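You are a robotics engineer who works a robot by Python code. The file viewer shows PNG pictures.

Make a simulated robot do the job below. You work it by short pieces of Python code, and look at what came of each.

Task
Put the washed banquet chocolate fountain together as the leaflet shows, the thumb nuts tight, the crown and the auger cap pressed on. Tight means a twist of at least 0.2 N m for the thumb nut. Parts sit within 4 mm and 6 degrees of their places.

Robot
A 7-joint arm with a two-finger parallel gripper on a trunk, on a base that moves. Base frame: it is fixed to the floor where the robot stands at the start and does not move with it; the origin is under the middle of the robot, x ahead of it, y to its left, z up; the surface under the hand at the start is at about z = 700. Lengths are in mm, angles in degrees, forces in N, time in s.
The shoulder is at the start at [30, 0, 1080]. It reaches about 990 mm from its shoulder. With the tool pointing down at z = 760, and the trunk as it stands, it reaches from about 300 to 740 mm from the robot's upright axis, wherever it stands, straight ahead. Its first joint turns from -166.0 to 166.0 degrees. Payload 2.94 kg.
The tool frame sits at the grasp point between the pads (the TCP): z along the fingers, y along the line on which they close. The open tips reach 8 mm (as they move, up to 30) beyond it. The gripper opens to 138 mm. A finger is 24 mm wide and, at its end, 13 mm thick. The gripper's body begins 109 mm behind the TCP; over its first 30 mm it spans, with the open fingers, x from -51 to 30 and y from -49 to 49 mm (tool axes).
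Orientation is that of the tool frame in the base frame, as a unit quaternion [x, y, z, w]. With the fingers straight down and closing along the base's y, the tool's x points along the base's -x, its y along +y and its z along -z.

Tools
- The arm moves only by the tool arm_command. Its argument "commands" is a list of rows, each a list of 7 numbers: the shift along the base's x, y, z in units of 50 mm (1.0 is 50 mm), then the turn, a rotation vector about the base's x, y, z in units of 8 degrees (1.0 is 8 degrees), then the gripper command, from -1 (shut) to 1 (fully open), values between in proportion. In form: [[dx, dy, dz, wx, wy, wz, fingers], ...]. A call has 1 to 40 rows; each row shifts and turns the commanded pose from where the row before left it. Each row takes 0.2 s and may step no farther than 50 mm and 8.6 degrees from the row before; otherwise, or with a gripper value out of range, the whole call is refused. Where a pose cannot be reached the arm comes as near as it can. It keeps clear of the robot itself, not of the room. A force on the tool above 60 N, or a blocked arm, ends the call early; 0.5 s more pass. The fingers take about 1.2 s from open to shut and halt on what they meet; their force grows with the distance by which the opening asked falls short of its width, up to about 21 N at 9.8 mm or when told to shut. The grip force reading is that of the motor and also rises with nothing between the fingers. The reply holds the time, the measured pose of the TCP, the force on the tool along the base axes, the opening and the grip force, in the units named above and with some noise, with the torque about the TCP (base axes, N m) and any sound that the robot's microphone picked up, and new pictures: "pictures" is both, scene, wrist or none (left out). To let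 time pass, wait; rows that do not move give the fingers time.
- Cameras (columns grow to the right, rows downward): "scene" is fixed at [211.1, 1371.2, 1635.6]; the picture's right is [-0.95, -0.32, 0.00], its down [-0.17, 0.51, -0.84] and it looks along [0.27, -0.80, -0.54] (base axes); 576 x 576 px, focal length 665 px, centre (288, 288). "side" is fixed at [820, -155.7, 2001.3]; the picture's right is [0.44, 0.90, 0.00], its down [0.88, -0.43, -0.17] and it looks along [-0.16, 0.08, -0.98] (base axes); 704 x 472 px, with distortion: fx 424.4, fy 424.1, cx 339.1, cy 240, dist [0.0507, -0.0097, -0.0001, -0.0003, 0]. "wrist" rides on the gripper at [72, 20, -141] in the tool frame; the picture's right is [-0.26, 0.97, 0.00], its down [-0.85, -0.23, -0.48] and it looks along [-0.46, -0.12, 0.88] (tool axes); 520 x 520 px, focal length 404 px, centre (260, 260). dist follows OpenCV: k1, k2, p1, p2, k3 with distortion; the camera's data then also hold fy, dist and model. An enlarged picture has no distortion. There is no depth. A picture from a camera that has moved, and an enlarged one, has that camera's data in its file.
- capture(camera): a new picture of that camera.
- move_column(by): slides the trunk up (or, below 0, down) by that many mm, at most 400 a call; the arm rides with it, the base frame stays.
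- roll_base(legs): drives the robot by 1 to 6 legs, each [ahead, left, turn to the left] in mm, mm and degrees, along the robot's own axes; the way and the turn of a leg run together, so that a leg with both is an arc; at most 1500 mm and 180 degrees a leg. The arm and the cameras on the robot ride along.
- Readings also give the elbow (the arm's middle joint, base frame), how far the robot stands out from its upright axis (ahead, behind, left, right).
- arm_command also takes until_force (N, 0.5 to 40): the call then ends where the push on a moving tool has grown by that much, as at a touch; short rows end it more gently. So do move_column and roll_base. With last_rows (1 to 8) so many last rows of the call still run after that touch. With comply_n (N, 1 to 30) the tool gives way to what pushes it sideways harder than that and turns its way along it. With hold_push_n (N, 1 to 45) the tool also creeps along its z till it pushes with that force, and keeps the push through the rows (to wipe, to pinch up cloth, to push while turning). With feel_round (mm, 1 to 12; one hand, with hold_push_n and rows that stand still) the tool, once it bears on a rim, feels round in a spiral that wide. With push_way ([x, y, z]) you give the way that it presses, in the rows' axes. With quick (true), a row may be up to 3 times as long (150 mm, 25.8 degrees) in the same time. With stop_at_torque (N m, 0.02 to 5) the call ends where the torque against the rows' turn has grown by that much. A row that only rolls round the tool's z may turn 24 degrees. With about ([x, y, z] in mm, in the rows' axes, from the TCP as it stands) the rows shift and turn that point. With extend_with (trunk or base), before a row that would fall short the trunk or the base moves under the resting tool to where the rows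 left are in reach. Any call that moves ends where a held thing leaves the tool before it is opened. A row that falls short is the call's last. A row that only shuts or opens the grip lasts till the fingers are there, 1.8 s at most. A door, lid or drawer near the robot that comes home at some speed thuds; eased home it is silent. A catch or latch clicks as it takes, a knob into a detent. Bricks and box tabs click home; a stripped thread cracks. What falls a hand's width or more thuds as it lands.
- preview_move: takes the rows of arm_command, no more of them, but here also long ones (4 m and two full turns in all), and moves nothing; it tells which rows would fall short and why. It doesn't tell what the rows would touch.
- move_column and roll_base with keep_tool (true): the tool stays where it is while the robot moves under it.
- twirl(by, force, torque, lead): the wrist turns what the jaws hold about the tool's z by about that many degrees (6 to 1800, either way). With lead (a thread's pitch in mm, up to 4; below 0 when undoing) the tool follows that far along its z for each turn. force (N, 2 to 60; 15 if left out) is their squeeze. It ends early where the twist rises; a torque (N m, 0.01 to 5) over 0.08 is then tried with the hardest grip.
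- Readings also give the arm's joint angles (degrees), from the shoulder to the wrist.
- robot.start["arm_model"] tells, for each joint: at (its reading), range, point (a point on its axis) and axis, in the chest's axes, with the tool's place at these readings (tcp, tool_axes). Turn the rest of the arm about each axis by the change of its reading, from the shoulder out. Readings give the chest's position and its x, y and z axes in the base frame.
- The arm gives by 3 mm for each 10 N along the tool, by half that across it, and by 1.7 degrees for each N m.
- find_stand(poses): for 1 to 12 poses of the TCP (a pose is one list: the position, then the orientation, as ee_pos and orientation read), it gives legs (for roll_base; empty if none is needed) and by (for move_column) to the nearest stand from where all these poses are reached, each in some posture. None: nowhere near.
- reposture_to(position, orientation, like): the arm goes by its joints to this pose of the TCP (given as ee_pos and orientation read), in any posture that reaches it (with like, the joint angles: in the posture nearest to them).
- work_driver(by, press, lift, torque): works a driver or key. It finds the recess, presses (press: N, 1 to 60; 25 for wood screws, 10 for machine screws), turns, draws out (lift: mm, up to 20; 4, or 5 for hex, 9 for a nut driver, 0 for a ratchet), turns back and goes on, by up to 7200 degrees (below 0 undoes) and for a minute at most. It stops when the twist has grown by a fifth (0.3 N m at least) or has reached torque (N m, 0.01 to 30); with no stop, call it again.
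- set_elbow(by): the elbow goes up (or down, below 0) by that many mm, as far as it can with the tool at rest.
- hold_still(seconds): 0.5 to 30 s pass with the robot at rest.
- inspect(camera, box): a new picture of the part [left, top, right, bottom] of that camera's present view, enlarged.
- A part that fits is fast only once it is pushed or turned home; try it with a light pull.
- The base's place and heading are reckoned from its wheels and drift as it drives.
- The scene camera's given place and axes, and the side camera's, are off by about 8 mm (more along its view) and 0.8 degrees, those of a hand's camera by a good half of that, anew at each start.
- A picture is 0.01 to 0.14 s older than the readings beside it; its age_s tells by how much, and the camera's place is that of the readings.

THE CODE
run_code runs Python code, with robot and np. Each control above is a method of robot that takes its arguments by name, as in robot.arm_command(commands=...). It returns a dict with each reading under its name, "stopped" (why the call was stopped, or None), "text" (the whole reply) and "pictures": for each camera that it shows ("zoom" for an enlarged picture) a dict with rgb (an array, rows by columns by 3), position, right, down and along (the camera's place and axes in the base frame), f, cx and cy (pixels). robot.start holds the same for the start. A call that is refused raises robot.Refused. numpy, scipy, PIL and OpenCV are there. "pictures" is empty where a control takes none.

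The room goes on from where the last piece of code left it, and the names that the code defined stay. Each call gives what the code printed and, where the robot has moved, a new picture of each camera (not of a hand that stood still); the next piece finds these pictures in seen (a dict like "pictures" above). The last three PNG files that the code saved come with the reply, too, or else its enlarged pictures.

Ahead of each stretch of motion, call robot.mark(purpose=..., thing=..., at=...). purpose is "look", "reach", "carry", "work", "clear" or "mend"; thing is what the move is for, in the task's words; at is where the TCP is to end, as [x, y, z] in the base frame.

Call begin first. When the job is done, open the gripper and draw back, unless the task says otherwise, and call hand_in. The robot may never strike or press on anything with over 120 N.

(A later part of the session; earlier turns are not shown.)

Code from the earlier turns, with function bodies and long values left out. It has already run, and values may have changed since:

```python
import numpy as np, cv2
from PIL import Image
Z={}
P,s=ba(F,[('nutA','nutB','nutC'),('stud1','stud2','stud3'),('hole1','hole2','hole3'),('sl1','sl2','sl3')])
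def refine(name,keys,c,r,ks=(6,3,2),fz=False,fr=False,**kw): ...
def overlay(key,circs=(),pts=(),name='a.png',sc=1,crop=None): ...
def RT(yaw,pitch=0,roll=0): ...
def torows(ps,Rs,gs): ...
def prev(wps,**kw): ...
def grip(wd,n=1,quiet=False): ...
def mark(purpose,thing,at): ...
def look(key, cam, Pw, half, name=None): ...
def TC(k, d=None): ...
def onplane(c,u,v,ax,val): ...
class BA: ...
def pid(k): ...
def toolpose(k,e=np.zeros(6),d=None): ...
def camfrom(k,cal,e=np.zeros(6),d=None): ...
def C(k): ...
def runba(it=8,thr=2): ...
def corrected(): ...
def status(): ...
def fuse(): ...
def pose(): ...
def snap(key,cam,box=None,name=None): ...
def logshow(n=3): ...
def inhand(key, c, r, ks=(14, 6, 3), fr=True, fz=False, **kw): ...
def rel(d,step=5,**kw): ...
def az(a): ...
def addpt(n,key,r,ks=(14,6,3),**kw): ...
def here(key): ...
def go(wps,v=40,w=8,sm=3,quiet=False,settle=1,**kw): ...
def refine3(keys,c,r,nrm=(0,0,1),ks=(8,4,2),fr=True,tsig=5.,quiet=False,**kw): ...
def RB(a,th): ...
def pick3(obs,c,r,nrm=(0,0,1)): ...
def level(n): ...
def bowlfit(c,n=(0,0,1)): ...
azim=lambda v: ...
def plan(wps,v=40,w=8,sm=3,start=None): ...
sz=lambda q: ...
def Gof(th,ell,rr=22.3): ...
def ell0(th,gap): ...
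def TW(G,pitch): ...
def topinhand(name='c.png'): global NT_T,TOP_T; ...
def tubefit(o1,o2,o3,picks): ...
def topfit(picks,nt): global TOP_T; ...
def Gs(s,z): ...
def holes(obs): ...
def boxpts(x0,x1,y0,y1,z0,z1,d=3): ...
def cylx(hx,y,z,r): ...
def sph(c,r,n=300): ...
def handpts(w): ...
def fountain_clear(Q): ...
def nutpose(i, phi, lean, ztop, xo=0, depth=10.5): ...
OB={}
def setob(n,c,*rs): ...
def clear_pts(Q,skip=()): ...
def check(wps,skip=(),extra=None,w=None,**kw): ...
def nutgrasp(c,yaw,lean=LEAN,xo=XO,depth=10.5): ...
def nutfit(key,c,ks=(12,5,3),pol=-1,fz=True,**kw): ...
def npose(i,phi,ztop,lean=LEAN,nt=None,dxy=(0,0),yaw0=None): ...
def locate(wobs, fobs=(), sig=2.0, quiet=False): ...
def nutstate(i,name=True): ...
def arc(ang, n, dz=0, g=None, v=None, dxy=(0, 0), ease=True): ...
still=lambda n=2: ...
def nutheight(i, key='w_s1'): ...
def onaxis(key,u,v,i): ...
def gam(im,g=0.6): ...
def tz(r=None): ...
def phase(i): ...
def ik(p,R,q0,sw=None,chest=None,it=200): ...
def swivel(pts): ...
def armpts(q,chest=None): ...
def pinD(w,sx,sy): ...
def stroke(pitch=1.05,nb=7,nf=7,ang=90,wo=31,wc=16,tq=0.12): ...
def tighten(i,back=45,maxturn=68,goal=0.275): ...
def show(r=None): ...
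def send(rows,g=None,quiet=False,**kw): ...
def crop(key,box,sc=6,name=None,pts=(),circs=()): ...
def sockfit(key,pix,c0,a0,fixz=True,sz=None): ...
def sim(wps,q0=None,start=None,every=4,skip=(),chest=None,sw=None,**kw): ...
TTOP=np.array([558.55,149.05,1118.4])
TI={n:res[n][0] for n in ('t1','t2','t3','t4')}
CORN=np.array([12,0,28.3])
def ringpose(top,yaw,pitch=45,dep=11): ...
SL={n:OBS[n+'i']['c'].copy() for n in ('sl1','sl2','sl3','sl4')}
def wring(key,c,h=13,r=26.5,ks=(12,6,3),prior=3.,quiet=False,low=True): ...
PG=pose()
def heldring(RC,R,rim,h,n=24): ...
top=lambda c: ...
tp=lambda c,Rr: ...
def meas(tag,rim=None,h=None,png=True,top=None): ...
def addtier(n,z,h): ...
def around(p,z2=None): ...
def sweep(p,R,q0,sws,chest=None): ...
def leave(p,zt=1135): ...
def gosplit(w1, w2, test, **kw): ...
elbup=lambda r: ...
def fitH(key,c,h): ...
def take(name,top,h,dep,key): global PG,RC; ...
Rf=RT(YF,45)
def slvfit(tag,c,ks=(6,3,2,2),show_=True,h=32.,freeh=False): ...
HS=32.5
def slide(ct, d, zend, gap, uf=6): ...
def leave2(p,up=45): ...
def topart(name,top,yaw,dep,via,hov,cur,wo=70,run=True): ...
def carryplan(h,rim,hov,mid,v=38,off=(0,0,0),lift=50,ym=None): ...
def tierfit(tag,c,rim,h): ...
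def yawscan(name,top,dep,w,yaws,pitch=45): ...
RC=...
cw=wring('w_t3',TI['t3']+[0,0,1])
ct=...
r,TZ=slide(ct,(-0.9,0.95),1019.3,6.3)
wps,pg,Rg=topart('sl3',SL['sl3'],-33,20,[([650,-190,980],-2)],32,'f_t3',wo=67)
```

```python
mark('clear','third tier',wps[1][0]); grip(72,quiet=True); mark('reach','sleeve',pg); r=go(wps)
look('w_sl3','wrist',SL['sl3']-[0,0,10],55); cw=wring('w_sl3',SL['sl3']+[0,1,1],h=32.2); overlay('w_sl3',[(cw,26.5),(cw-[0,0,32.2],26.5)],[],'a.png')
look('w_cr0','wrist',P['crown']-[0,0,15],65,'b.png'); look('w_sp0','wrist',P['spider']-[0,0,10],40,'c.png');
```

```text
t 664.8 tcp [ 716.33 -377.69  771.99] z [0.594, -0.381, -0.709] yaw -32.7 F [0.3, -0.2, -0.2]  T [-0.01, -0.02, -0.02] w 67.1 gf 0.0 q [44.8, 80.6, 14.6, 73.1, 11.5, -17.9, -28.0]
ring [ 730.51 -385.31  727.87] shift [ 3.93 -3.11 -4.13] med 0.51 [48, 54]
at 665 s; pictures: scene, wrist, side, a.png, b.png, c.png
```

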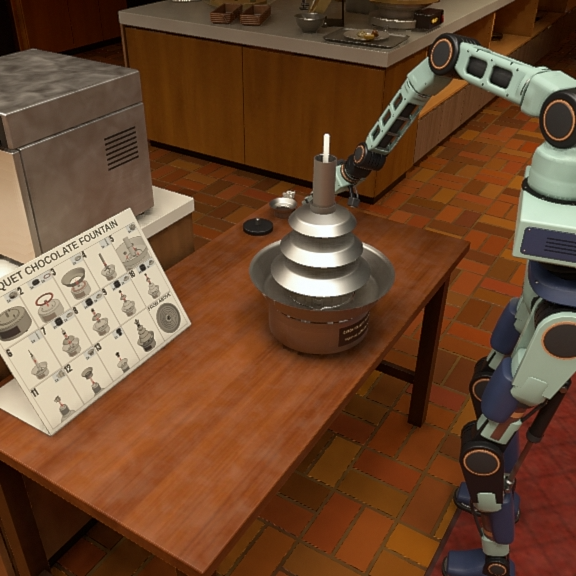

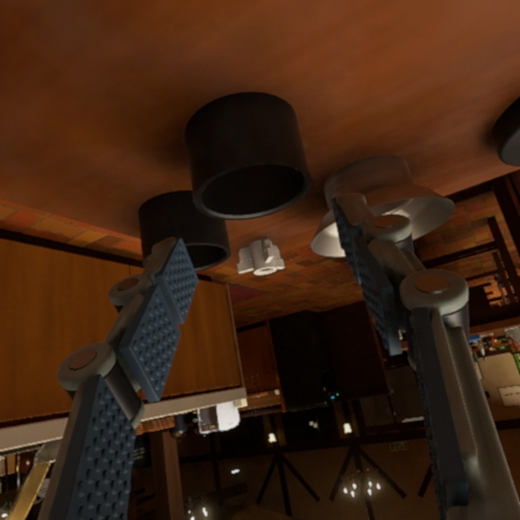

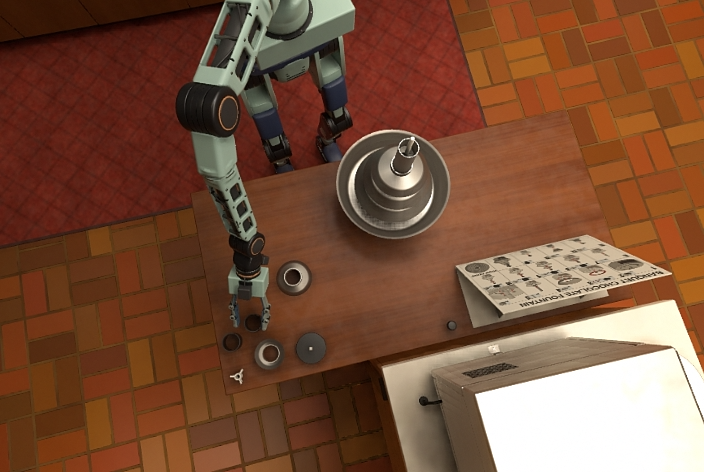

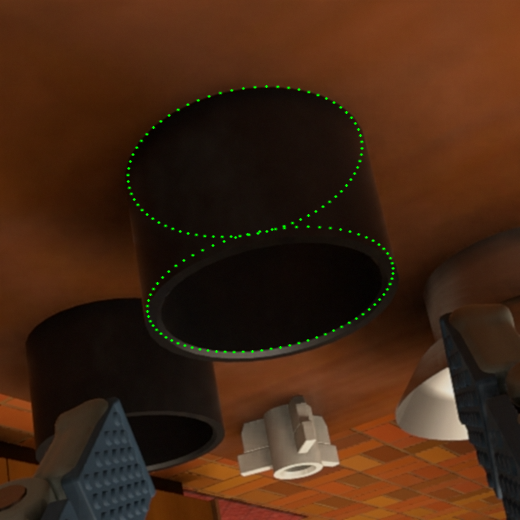

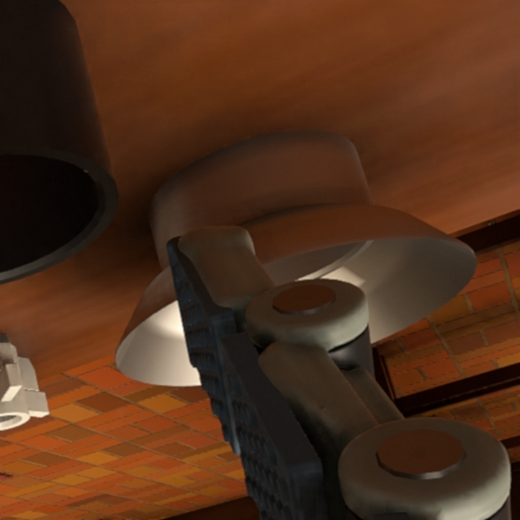

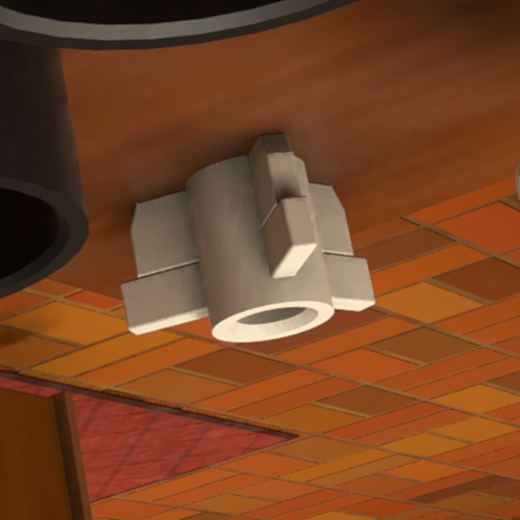

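```python
def wslv(key,c,h=32.3):
    z=Z[key]; keep=z['rgb']; im=keep.astype(float); red=np.clip((im[...,0]-im[...,2])*3,0,255).astype(np.uint8)
    z['rgb']=np.dstack([red]*3)
    try: c=wring(key,c,h=h,ks=(12,6,3))
    finally: z['rgb']=keep
    overlay(key,[(c,26.5),(c-[0,0,h],26.5)],[],'a.png'); return c
cw=wslv('w_sl3',SL['sl3']+[0,1,1])
```

```text
ring [ 726.15 -381.76  732.95] shift [-0.43  0.44  0.95] med 0.24 [45, 60]
at 665 s; pictures: a.png
```

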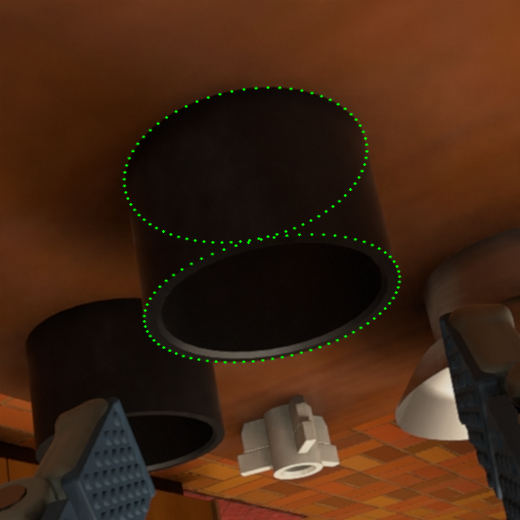

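```python
def takeat(name,cw,dep):
    global PG,RC
    p,R=pose(); pg2=cw-[0,0,dep]-R@CORN; check([(pg2,None,63,6)],skip=(name,),sm=1)
    r=go([(pg2,None,63,7)],sm=1,until_force=4,quiet=True)
    if r['stopped']: show(); return None
    r=grip(38); PG=pose(); RC=CORN+PG[1].T@np.array([0,0,dep]); OB.pop(name,None)
    return r if 50<r['gripper_width']<55 else None
r=takeat('sl3',cw,20)
if r:
    HR=heldring(RC,PG[1],26.5,HS); wps=carryplan(HS,26.5,HS+7,[665,-130,1090],ym=10,lift=55)
    check(wps,extra=HR,w=53,sm=3)
    mark('carry','sleeve',np.r_[TTOP[:2],1053]-Rf@RC); r=go(wps,settle=2)
    c=meas('8'); ct,n,h_=slvfit('8',c,ks=(9,4,2,2),h=32.8)
```

```text
6 rows [(14.8, 'table', 'tip', 5), (22.7, 'sl4', 'tip', 5), (27.2, 'crown', 'tip', 4), (54.1, 't4', 'cam', 5)] | every row is in reach
t 667.2 tcp [ 716.96 -374.67  740.76] z [0.594, -0.381, -0.708] yaw -32.7 F [-0.8, -0.5, -0.2] [0.08, 0.36, -0.14] T [0.0, 0.0, -0.02] w 50.4 gf 20.9 q [44.5, 85.3, 14.8, 68.9, 10.3, -18.4, -27.7]
30 rows [(3.0, 'table', 'held', 0), (8.0, 'tube', 'held', 29), (13.4, 'auger', 'held', 26), (24.2, 'sl4', 'tip', 0)] | every row is in reach
t 673.7 tcp [ 550.62  138.98 1166.53] z [0.439, 0.557, -0.705] yaw 52.0 F [0.6, -0.3, -0.4] [0.12, 0.02, -0.17] T [0.0, 0.02, -0.01] w 50.4 gf 20.6 q [85.0, 39.5, 93.2, 131.0, -12.9, 20.5, -43.5]
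top [ 558.16  148.   1157.05] h 32.8 tilt [-0.43 -1.08] bottom - tube top [-0.15 -0.43  5.85] med 0.25 [55, 56, 52, 48, 46, 56]
at 674 s; pictures: scene, wrist, side, c.png
```

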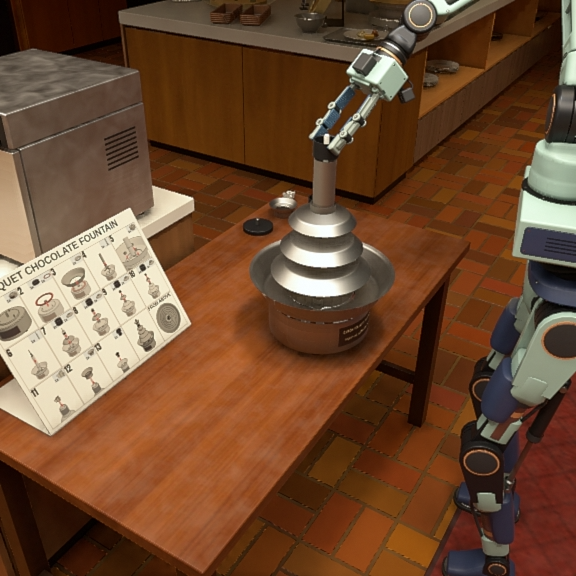

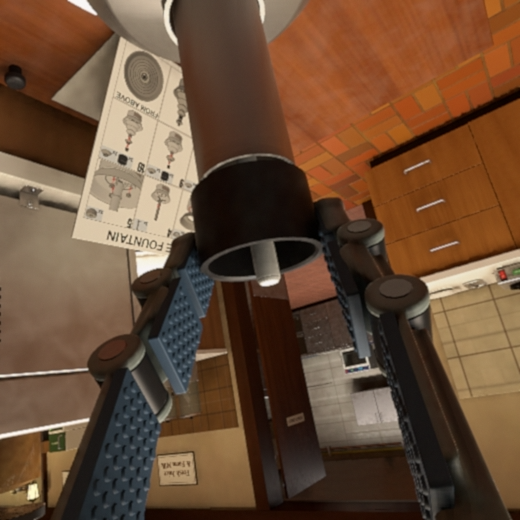

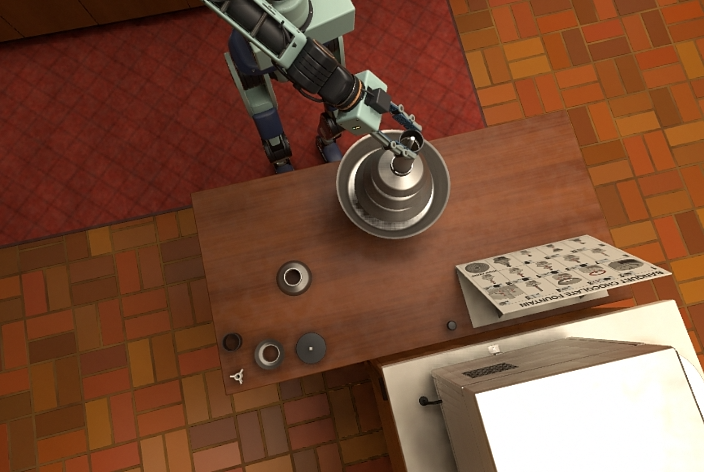

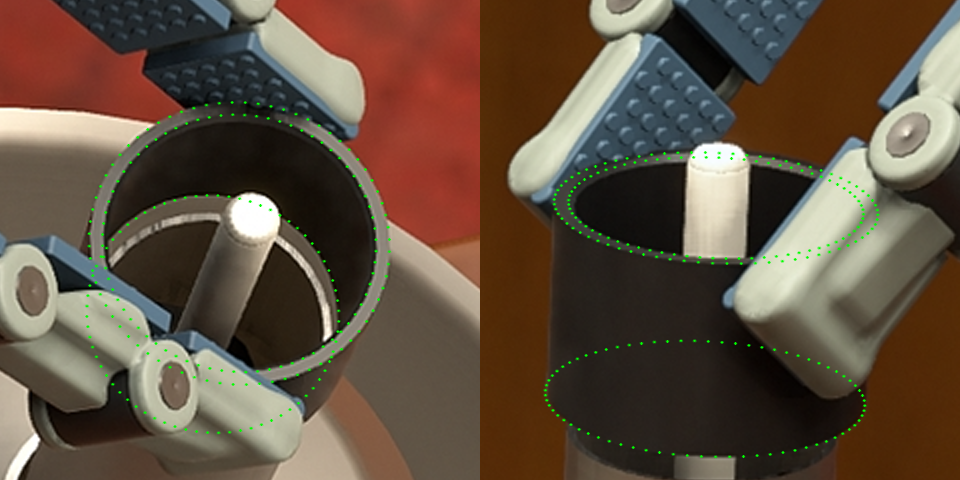

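```python
r,TZ=slide(ct,(-0.3,-0.65),1053,5.85)
look('sc_e','scene',np.r_[TTOP[:2],1040],50,'a.png')
setob('f_s3',TTOP,(26.5,1019,1053.5))
wps,pg,Rg=topart('t4',TI['t4'],-5,11,[([612,-100,985],14)],22,'f_s3')
```

```text
t 676.0 tcp [ 551.64  139.98 1134.26] z [0.439, 0.556, -0.705] yaw 51.9 F [0.2, 0.3, 0.0]  T [0.03, -0.01, 0.02] w 50.4 gf 20.7 q [80.4, 40.7, 86.6, 132.9, -14.8, 15.5, -44.5]
top z 1124.8
   >> ["stopped in row 12: the force on the tool changed by as much as was asked; the commanded pose now lies on the row's line, as far along as the tool got"]
t 680.1 tcp [ 551.79  140.01 1062.51] z [0.438, 0.557, -0.705] yaw 52.0 F [0.1, 0.1, 0.1]  T [0.0, 0.0, 0.0] w 50.4 gf 20.7 q [70.2, 44.9, 71.4, 135.3, -19.6, 4.8, -47.1]
top z 1053.0 wanted 1053
19 rows [(12.5, 'tube', 'tip', 1), (15.9, 't4', 'tip', 18), (22.7, 'f_t3', 'tip', 0), (43.0, 'f_s2', 'tip', 0)] | every row is in reach
0 [ 550.  137. 1066.] q [ 71.  45.  72. 135. -20.   6. -47.] e 0.0 dq 1 sw -42 elbow [ 219. -192. 1475.] wrist [ 430.  -14. 1258.] table 99
4 [ 537.   76. 1106.] q [ 88.  45.  83. 135. -18.  15. -49.] e 0.0 dq 3 sw -46 elbow [ 144. -213. 1478.] wrist [ 408.  -68. 1298.] table 99
8 [ 594.  -43. 1036.] q [ 80.  45.  61. 130. -17.  -1. -45.] e 0.0 dq 8 sw -38 elbow [ 179. -214. 1469.] wrist [ 420. -126. 1228.] table 99
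12 [ 625. -148.  916.] q [ 68.  58.  40. 121. -12. -19. -46.] e 0.0 dq 5 sw -35 elbow [ 242. -245. 1394.] wrist [ 434. -169. 1109.] table 99
16 [ 644. -218.  799.] q [ 65.  76.  33. 105. -12. -25. -47.] e 0.0 dq 4 sw -38 elbow [ 273. -269. 1286.] wrist [ 452. -203.  991.] table 99
18 [ 645. -221.  776.] q [ 64.  80.  33. 102. -13. -25. -47.] e 0.0 dq 1 sw -39 elbow [ 275. -271. 1264.] wrist [ 453. -204.  969.] table 99
at 680 s; pictures: scene, wrist, side, a.png
```

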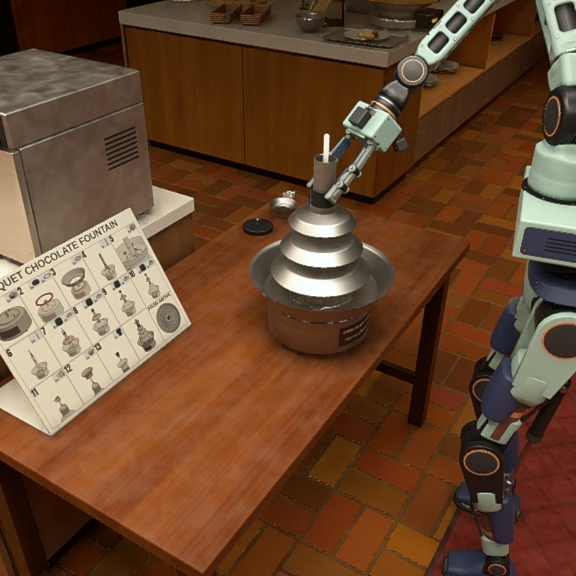

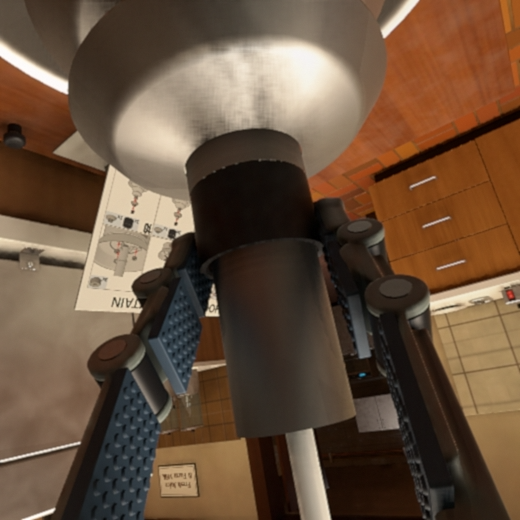

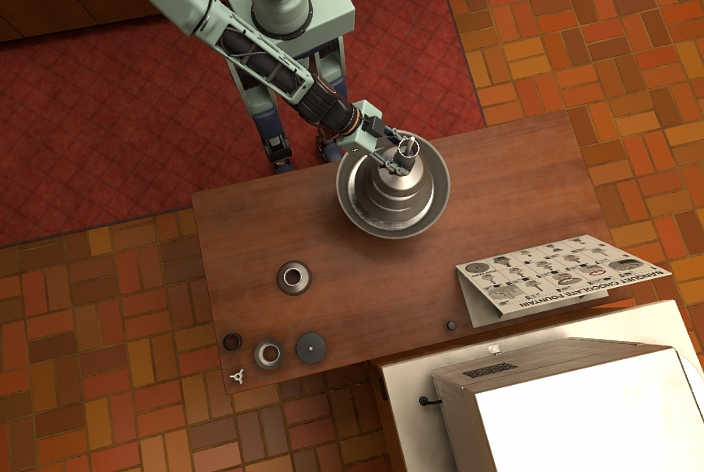

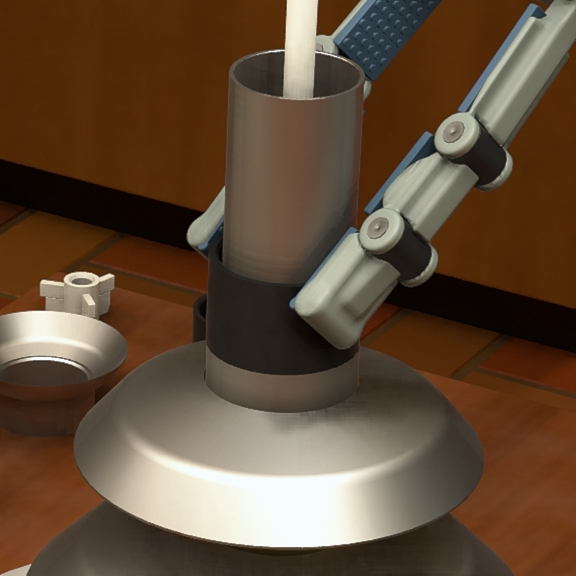

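```python
mark('clear','sleeve',wps[1][0]); grip(72,quiet=True); mark('reach','smallest tier',pg); r=go(wps)
look('w_t4','wrist',TI['t4'],55); cw=wring('w_t4',TI['t4']+[0,1,2]); overlay('w_t4',[(cw,26.5),(cw-[0,0,13],26.5)],[],'a.png')
look('w_cr1','wrist',P['crown']-[0,0,15],65,'b.png');
```

```text
t 685.0 tcp [ 644.34 -219.04  774.78] z [0.704, -0.061, -0.708] yaw -5.2 F [-0.5, 0.2, -0.6]  T [0.01, 0.0, 0.0] w 69.7 gf 0.1 q [63.4, 79.0, 31.6, 102.0, -14.8, -26.1, -44.1]
ring [ 655.16 -219.97  739.34] shift [-0.93  0.57  0.54] med 0.28 [46, 52]
at 685 s; pictures: scene, wrist, side, a.png, b.png
```

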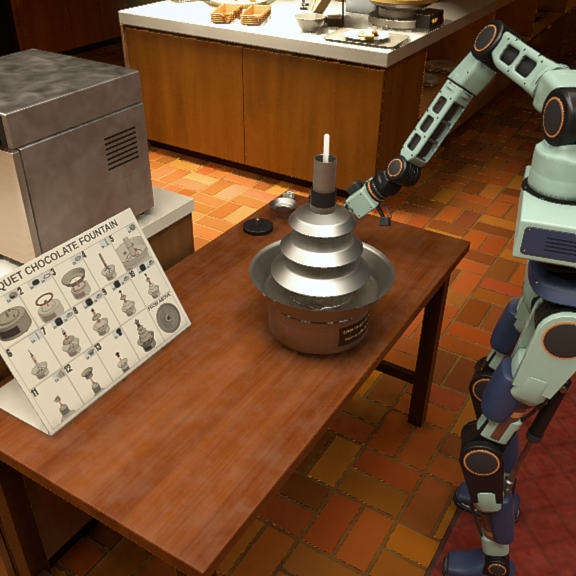

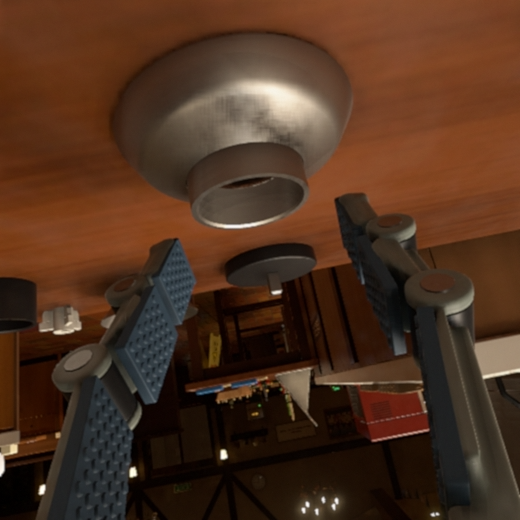

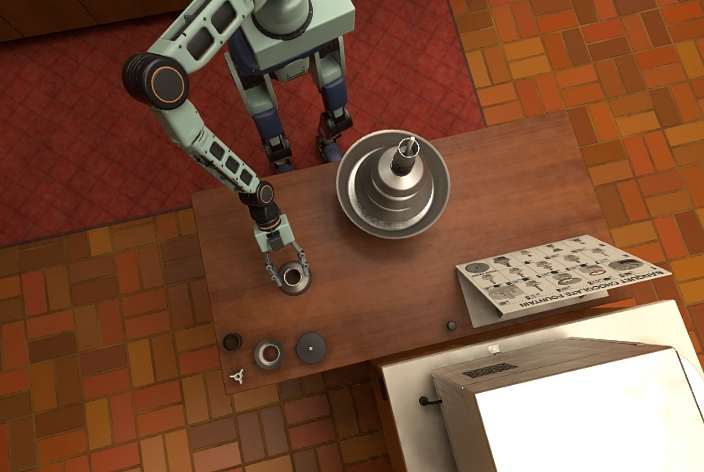

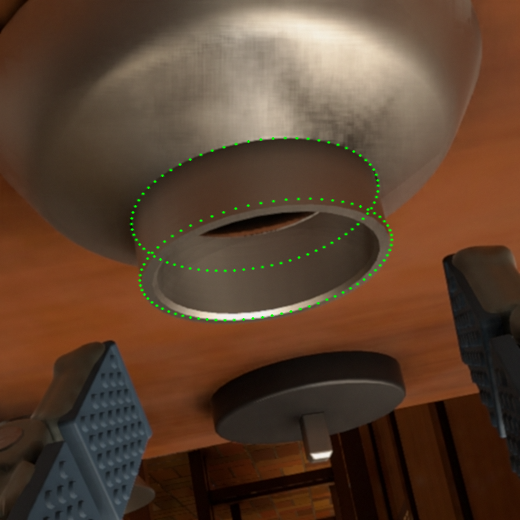

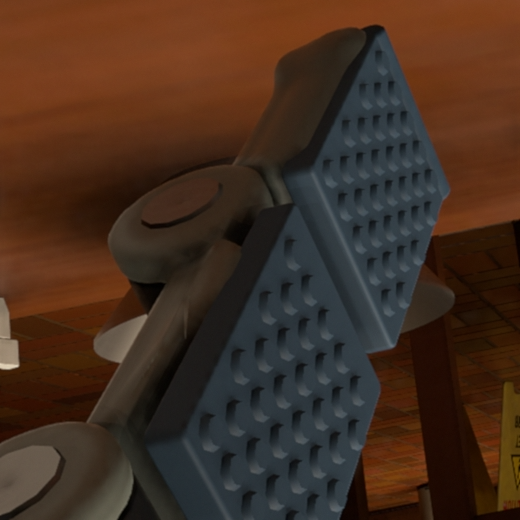

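```python
r=takeat('t4',cw,11)
if r:
    HR=heldring(RC,PG[1],55,36.8); wps=carryplan(36.8,55,22+8,[635,-90,1070],v=36,off=(-.3,-1.0,0),ym=16)
    wps[3]=(np.array([590,45,1228])-Rf@RC,Rf,None,36)
    check(wps,extra=HR,w=53,sm=4)
    mark('carry','smallest tier',np.r_[TTOP[:2],1074.5]-Rf@RC); r=go(wps,sm=4,settle=2)
    c=meas('9',55,36.8); ct,n=tierfit('9',c,55,36.8)
```

```text
3 rows [(30.0, 'table', 'tip', 2), (150.9, 'bowl', 'body', 1), (154.3, 'crown', 'tip', 2), (159.0, 'stand', 'tip', 2)] | every row is in reach
t 686.6 tcp [ 642.84 -219.5   757.59] z [0.704, -0.061, -0.707] yaw -5.1 F [0.0, 1.1, 0.4] [-0.07, 0.31, 0.22] T [0.0, 0.0, -0.02] w 52.1 gf 20.6 q [63.4, 81.5, 31.2, 100.1, -16.2, -26.3, -44.1]
30 rows [(5.7, 'table', 'held', 0), (16.1, 'tube', 'held', 29), (20.4, 'auger', 'held', 26), (64.2, 'f_s3', 'held', 29)] | every row is in reach
   >> ['stopped in row 10: the held thing left the tool; the commanded pose is now the measured one']
t 689.0 tcp [ 636.58 -174.17  911.9 ] z [0.707, 0.027, -0.707] yaw 2.6 F [0.7, 0.4, 0.1]  T [0.01, 0.01, -0.01] w 37.8 gf 0.1 q [66.7, 58.4, 38.0, 117.7, -11.7, -19.2, -43.7]
circle [ 649.62 -168.96  874.42] r 57.95 tilt [-8.81 19.11] med 0.28 [28, 12]
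collar top [ 644.27 -157.09  908.97] from rim [ 644.31 -157.44  908.96] bottom - tube top [  88.82 -312.88 -229.61] med 0.69 [9, 0]
at 689 s; pictures: scene, wrist, side, c.png
```

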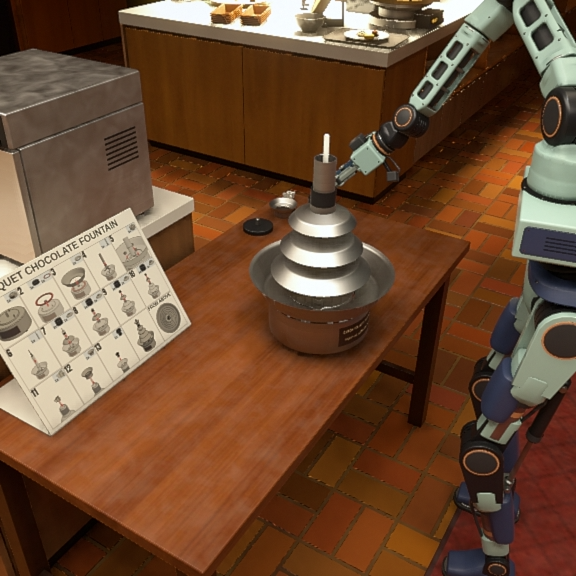

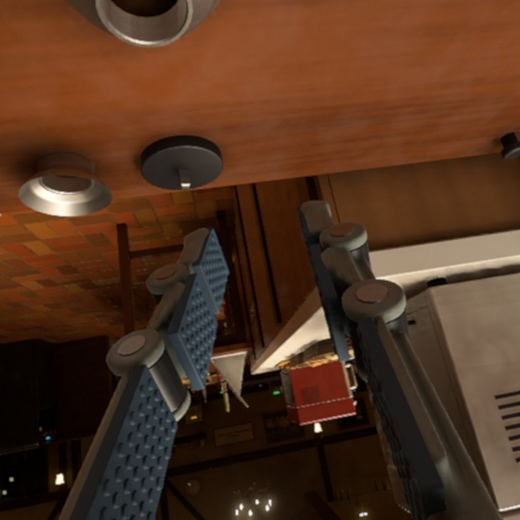

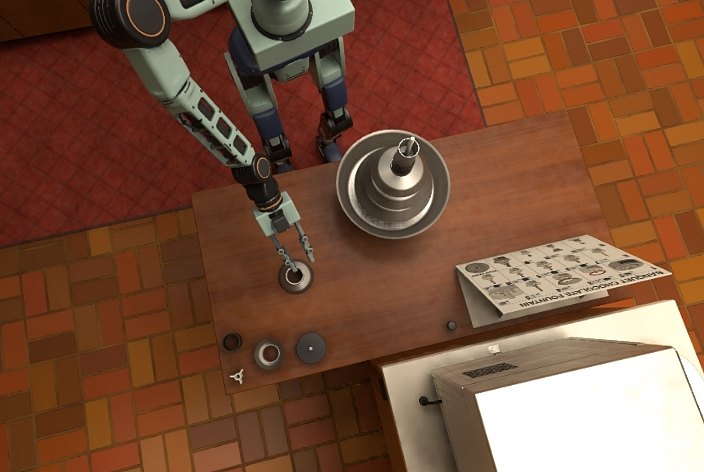

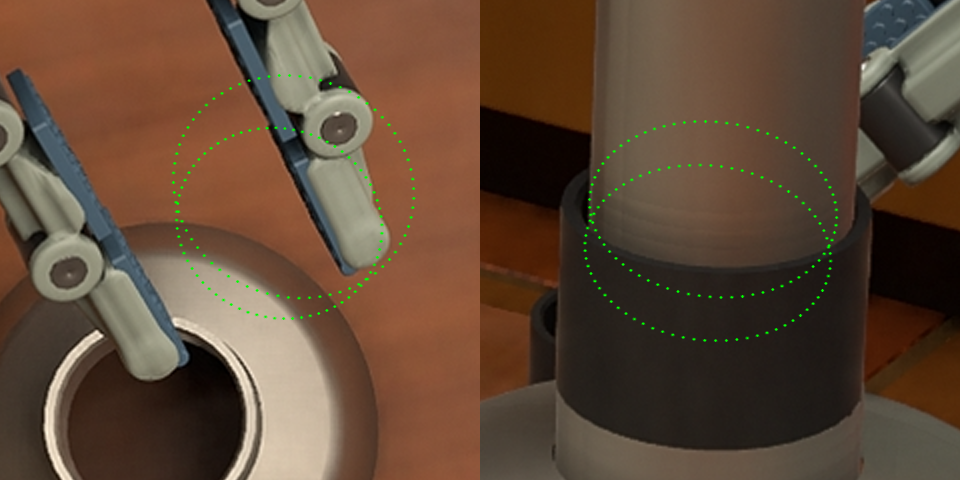

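```python
print(r['text'])
look('si_t4b','side',TI['t4'],70,'a.png'); snap('w_t4b','wrist'); 
c,rr,n=refine3(['si_t4b'],np.r_[TI['t4'][:2]+[0,5],700],55,ks=(12,6,3),fr=False,tsig=.01)
c4,r4=refine('t4o',[('si_t4b',dict(pol=-1,a0=-110,a1=150))],np.r_[c[:2],737.3],26.5,ks=(8,4,2),fz=True); print(c4-TI['t4'])
overlay('si_t4b',[(c4,26.5),(np.r_[c4[:2],700],55),(TI['t4'],26.5)],[],'a.png',2,(200,100,500,380));
```

```text
time: 689.0
ee_pos: [635.7, -174.8, 911.3]
orientation: [-0.023, 0.924, 0.005, 0.383]
contact_force: [0.7, 0.4, 0.1]
torque: [0.01, 0.01, -0.01]
gripper_width: 37.8
grip_force: 0.1
joint angles: [66.7, 58.4, 38.0, 117.7, -11.7, -19.2, -43.7]
elbow: [249.3, -241.1, 1390.9]
joints allow a turn about the tool's z of: [330.0, -260.0]
trunk travel left (down, up): [-446.0, 7.0]
robot x, y, heading: [74.3, 43.6, 0.1]
stands out: [592.0, 283.0, 283.0, 357.0]
chest position: [74.8, 44.0, 1227.3]
chest axes: [[1.0, 0.0006, 0.0006], [-0.0006, 1.0, -0.0005], [-0.0006, 0.0005, 1.0]]
stopped in row 10: the held thing left the tool; the commanded pose is now the measured one
circle [ 659.76 -212.81  741.57] r 53.39 tilt [ 0. -0.] med 0.09 [89]
t4o [ 654.36 -214.72  737.3 ] r 26.49 med 0.09 [87]
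[-1.73  6.82  0.5 ]
at 689 s; pictures: a.png
```

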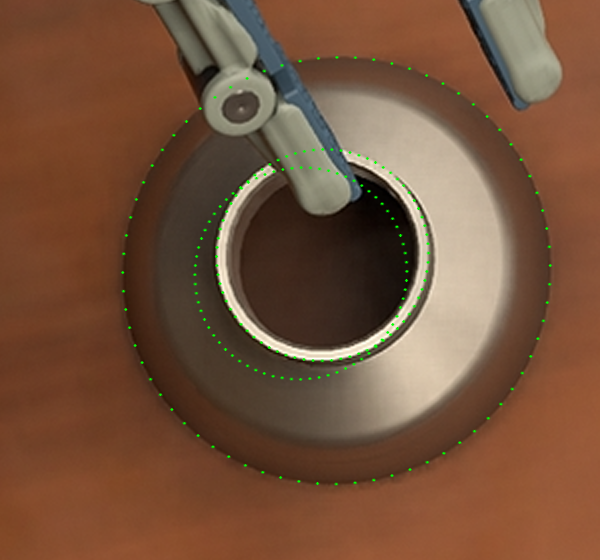

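```python
TI['t4']=np.r_[c4[:2],737.3]; setob('t4',TI['t4'],(26.5,700,737.3),(33,700,719),(55,700,712))
PT4=14; Y4=-40; R4=RT(Y4,PT4); TIPC=np.array([2.,0,28.3])     # this point of the tip edge goes on the collar's diameter
DEP4=9.6; print('lowest corner below collar top',DEP4+10*np.sin(np.radians(PT4)))
pg=TI['t4']-[0,0,DEP4]-R4@TIPC; p,R=pose()
wps=[(pg+[0,0,60],R4,70,30),(pg+[0,0,24],R4,70,20)]; check(wps); q,st=sim(wps+[(pg,R4)],every=2)
RC4=TIPC+R4.T@np.array([0,0,DEP4]); Rf4=RT(-47,PT4); t=lambda c,Rr:np.array(c)-Rr@RC4
w=[(pg+[0,0,50],R4,None,20),(t([640,-100,1100],R4),R4),(t([590,45,1228],Rf4),Rf4),(t([558.5,149,1222],Rf4),Rf4,None,25),(t([558.5,149,1075],Rf4),Rf4,None,30)]
q,st=sim(w,q0=q,start=st,every=3)
H=handpts(53); print({k:min(clear_pts(st[0]+v@st[1].T).items(),key=lambda x:x[1]) for k,v in H.items()})
```

```text
lowest corner below collar top 12.019218955996678
11 rows [(18.2, 't4', 'tip', 10), (52.5, 'table', 'tip', 10), (92.9, 'bowl', 'cam', 10), (133.8, 'f_t1', 'cam', 10)] | every row is in reach
0 [ 637. -176.  907.] q [ 64.  58.  36. 117.  -8. -19. -43.] e 0.0 dq 3 sw -31 elbow [ 262. -234. 1396.] wrist [ 450. -178. 1104.] table 99
2 [ 641. -186.  883.] q [ 51.  55.  26. 113.   8. -16. -38.] e 0.0 dq 10 sw -22 elbow [ 312. -190. 1409.] wrist [ 483. -166. 1103.] table 99
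4 [ 645. -197.  853.] q [ 33.  55.   9. 104.  25.  -5. -31.] e 0.0 dq 10 sw -7 elbow [ 371. -120. 1408.] wrist [ 531. -160. 1097.] table 99
6 [ 649. -207.  823.] q [ 15.  61. -11.  93.  32.  12. -14.] e 0.0 dq 9 sw 10 elbow [ 421.  -50. 1375.] wrist [ 580. -165. 1083.] table 99
8 [ 651. -212.  784.] q [ 12.  68. -16.  85.  33.  17.  -8.] e 0.0 dq 4 sw 16 elbow [ 441.  -38. 1332.] wrist [ 600. -169. 1047.] table 99
10 [ 651. -212.  756.] q [ 13.  72. -15.  83.  34.  16.  -8.] e 0.0 dq 1 sw 15 elbow [ 446.  -43. 1309.] wrist [ 600. -169. 1020.] table 99
0 [ 651. -212.  762.] q [ 13.  71. -15.  83.  34.  16.  -8.] e 0.0 dq 1 sw 15 elbow [ 445.  -42. 1315.] wrist [ 600. -169. 1026.] table 99
3 [ 650. -204.  824.] q [ 10.  62. -18.  89.  33.  19.  -7.] e 0.0 dq 4 sw 16 elbow [ 432.  -24. 1365.] wrist [ 599. -161. 1088.] table 99
6 [ 645. -166.  929.] q [  1.  49. -25.  98.  30.  26.  -1.] e 0.0 dq 5 sw 18 elbow [ 396.   26. 1441.] wrist [ 595. -124. 1193.] table 99
9 [ 640. -126. 1038.] q [-10.  37. -34. 100.  23.  37.   7.] e 0.0 dq 4 sw 19 elbow [ 342.   68. 1500.] wrist [ 590.  -84. 1302.] table 99
12 [ 628.  -74. 1137.] q [-23.  26. -41. 100.  14.  48.  20.] e 0.0 dq 5 sw 18 elbow [ 281.   93. 1539.] wrist [ 579.  -31. 1400.] table 99
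15 [ 600.    9. 1212.] q [-39.  16. -45.  99.   3.  59.  40.] e 0.0 dq 7 sw 13 elbow [ 217.  104. 1566.] wrist [ 554.   56. 1475.] table 99
18 [ 576.   85. 1244.] q [-50.  12. -44.  98.  -3.  65.  55.] e 0.0 dq 4 sw 10 elbow [ 187.  104. 1574.] wrist [ 531.  133. 1508.] table 99
21 [ 557.  146. 1230.] q [-56.  12. -42. 100.  -5.  65.  64.] e 0.0 dq 2 sw 9 elbow [ 179.  115. 1574.] wrist [ 512.  194. 1494.] table 99
24 [ 555.  153. 1151.] q [-55.  17. -40. 108.  -2.  53.  65.] e 0.0 dq 4 sw 12 elbow [ 197.  139. 1564.] wrist [ 510.  201. 1415.] table 99
27 [ 555.  153. 1093.] q [-53.  22. -38. 112.   1.  44.  64.] e 0.0 dq 1 sw 14 elbow [ 219.  161. 1550.] wrist [ 510.  201. 1357.] table 99
{'tip': ('tube', np.float64(3.5836078439900234)), 'link': ('tube', np.float64(5.58517354588605)), 'body': ('auger', np.float64(36.64405543003938)), 'box': ('auger', np.float64(49.036356865919515)), 'wrist': ('auger', np.float64(114.31225154236641)), 'cam': ('auger', np.float64(98.18420059444912))}
at 689 s; pictures: scene, wrist, side
```

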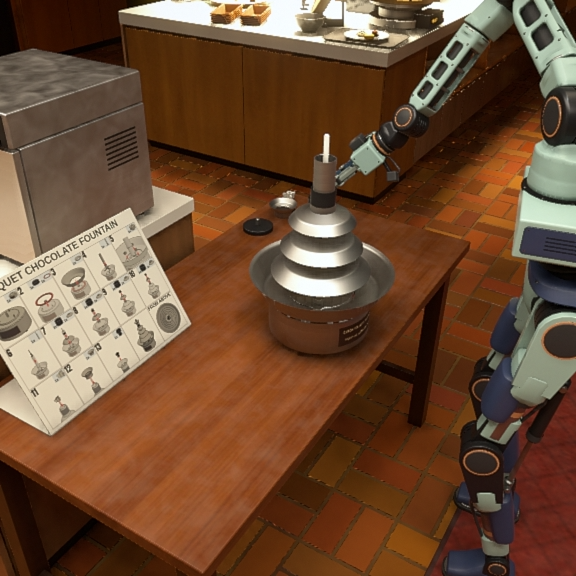

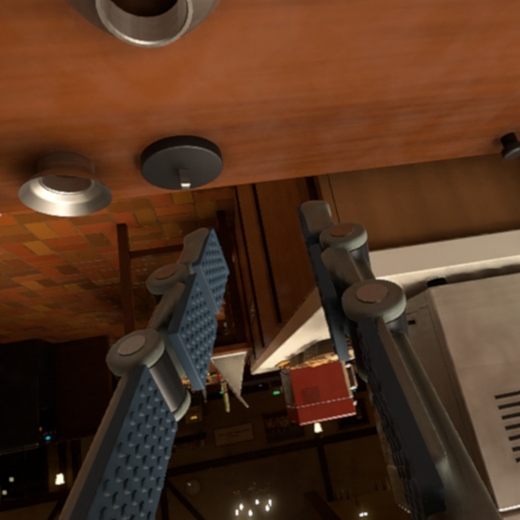

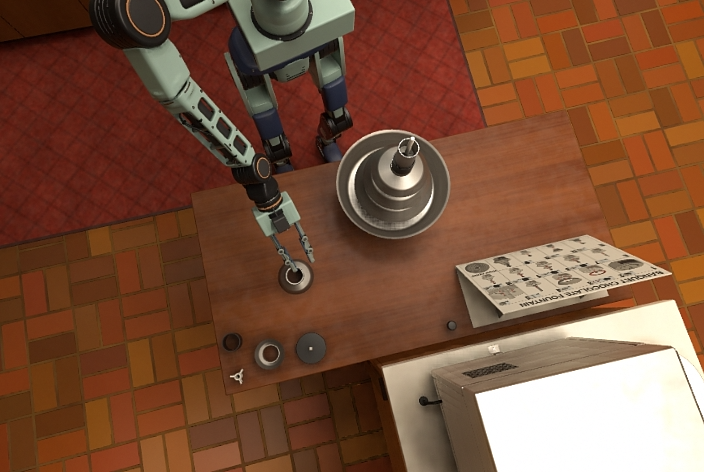

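```python
mark('mend','smallest tier',pg); r=go(wps)
look('w_t4','wrist',TI['t4'],50); cw=wring('w_t4',TI['t4']+[0,1,1.5],h=13.6); overlay('w_t4',[(cw,26.5),(cw-[0,0,13.6],26.5)],[],'a.png');
```

```text
t 691.8 tcp [ 650.61 -211.26  779.77] z [0.183, -0.156, -0.971] yaw -40.1 F [0.4, 0.8, -0.1]  T [0.03, -0.01, 0.0] w 69.7 gf 0.1 q [10.8, 68.8, -18.0, 85.0, 38.2, 17.8, -11.2]
ring [ 654.4  -212.97  741.09] shift [0.04 0.75 2.29] med 0.30 [57, 59]
at 692 s; pictures: scene, wrist, side, a.png
```

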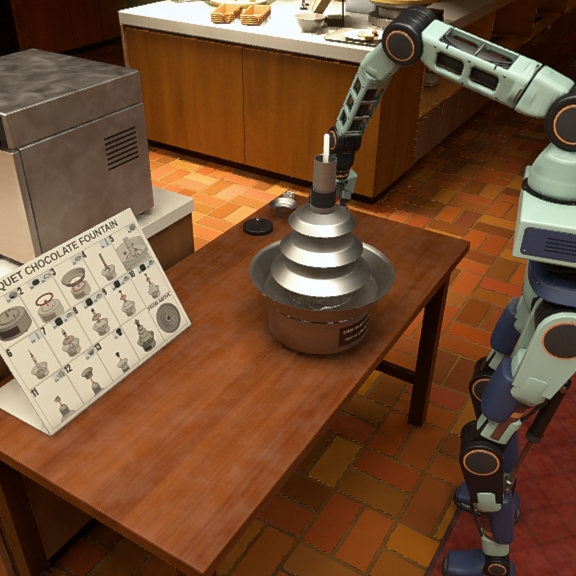

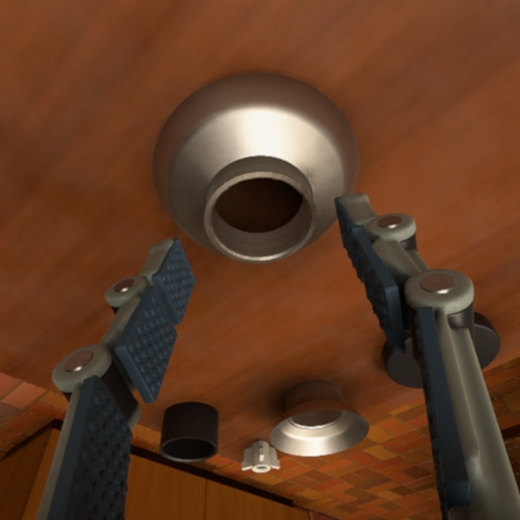

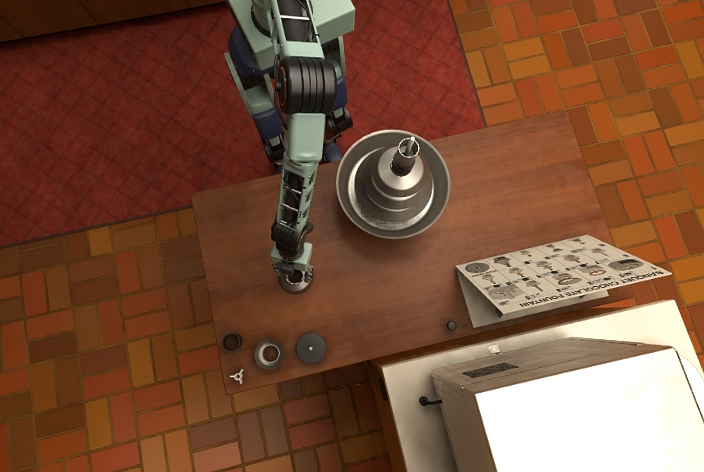

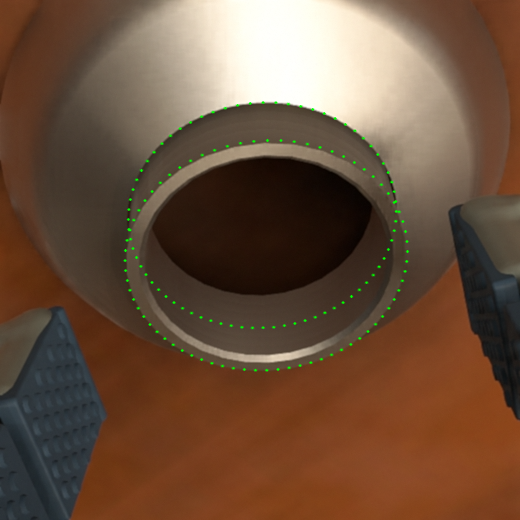

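```python
p,R=pose(); c_=cw+(cw-C('w_t4')['position'])/np.linalg.norm(cw-C('w_t4')['position'])*1.5; print(c_)
pg2=c_-[0,0,DEP4]-R@TIPC
r=go([(pg2+[0,0,2],None,61,7),(pg2-[0,0,8],None,61,1.7)],sm=1,settle=0,until_force=4); p,R=pose(); print('tip point below collar top',c_-(p+R@TIPC))
look('w_t4c','wrist',cw,50,'a.png');
```

```text
[ 654.97 -213.66  739.89]
   >> ["stopped in row 9: the force on the tool changed by as much as was asked; the commanded pose now lies on the row's line, as far along as the tool got"]
t 694.5 tcp [ 651.   -210.2   753.45] z [0.183, -0.155, -0.971] yaw -40.1 F [-0.8, 0.3, 1.0]  T [-0.01, 0.04, 0.01] w 60.8 gf 0.3 q [11.5, 72.2, -17.0, 82.4, 38.4, 16.6, -11.1]
tip point below collar top [ 0.27 -0.31 14.39]
at 694 s; pictures: scene, wrist, side, a.png
```

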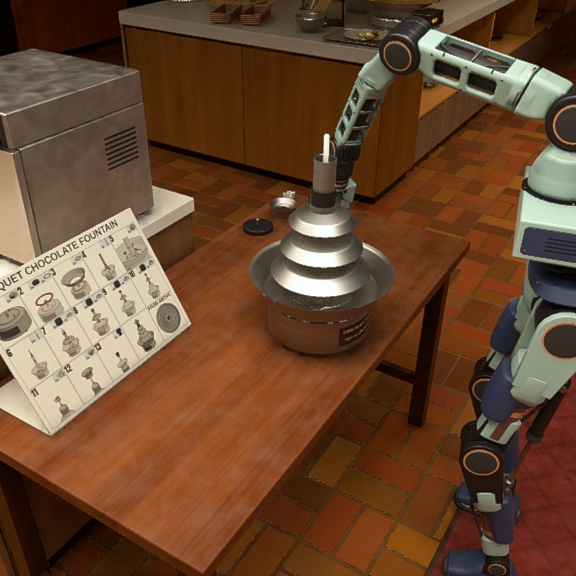

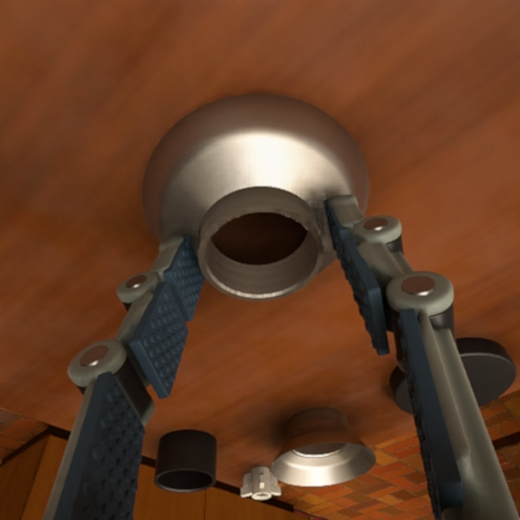

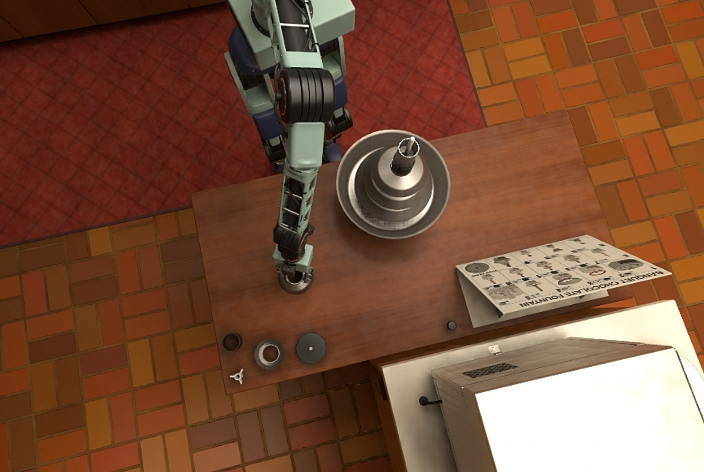

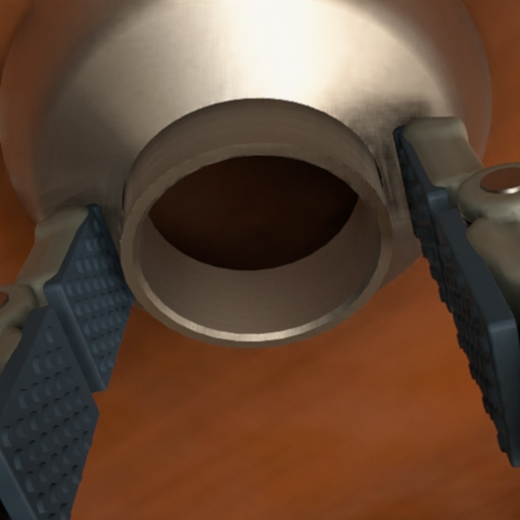

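```python
rel([0,0,2.2],quiet=True); r=grip(38); PG=pose()
snap('w_h0','wrist',[160,140,360,340]); c2=wring('w_h0',c_,h=13.6,ks=(8,4,3)); RC=PG[1].T@(c2-PG[0]); print(RC)
mark('carry','smallest tier',np.r_[TTOP[:2],1074.5]-Rf4@RC); OB.pop('t4')
p,R=pose(); r=go([(p+[0,0,22],None,None,7)],settle=2)
snap('w_h1','wrist',[160,140,360,340]); p,R=pose(); c3=wring('w_h1',p+R@RC,h=13.6,ks=(8,4,3)); print(R.T@(c3-p))
Image.fromarray(np.hstack([Z['w_h0']['rgb'],Z['w_h1']['rgb']])).save('a.png')
```

```text
t 695.7 tcp [ 651.68 -210.29  757.04] z [0.186, -0.152, -0.971] yaw -40.1 F [-0.9, -0.4, 2.7] [-0.78, -0.21, 1.37] T [0.18, -0.08, 0.02] w 50.6 gf 20.5 q [11.8, 71.7, -16.7, 82.8, 38.4, 16.6, -11.4]
ring [ 654.82 -212.56  740.93] shift [-0.15  1.1   1.04] med 0.26 [57, 54]
[ 0.13  0.23 16.57]
t 697.4 tcp [ 651.69 -211.37  777.67] z [0.183, -0.156, -0.971] yaw -40.1 F [0.5, 0.1, -1.6] [-0.07, 0.07, -1.37] T [0.02, 0.03, 0.02] w 50.6 gf 21.1 q [10.9, 69.0, -17.8, 84.6, 37.8, 17.8, -10.7]
ring [ 654.63 -213.53  761.83] shift [-0.14  0.17  0.28] med 0.18 [54, 56]
[ 0.27  0.27 16.25]
at 697 s; pictures: scene, wrist, side, a.png
```

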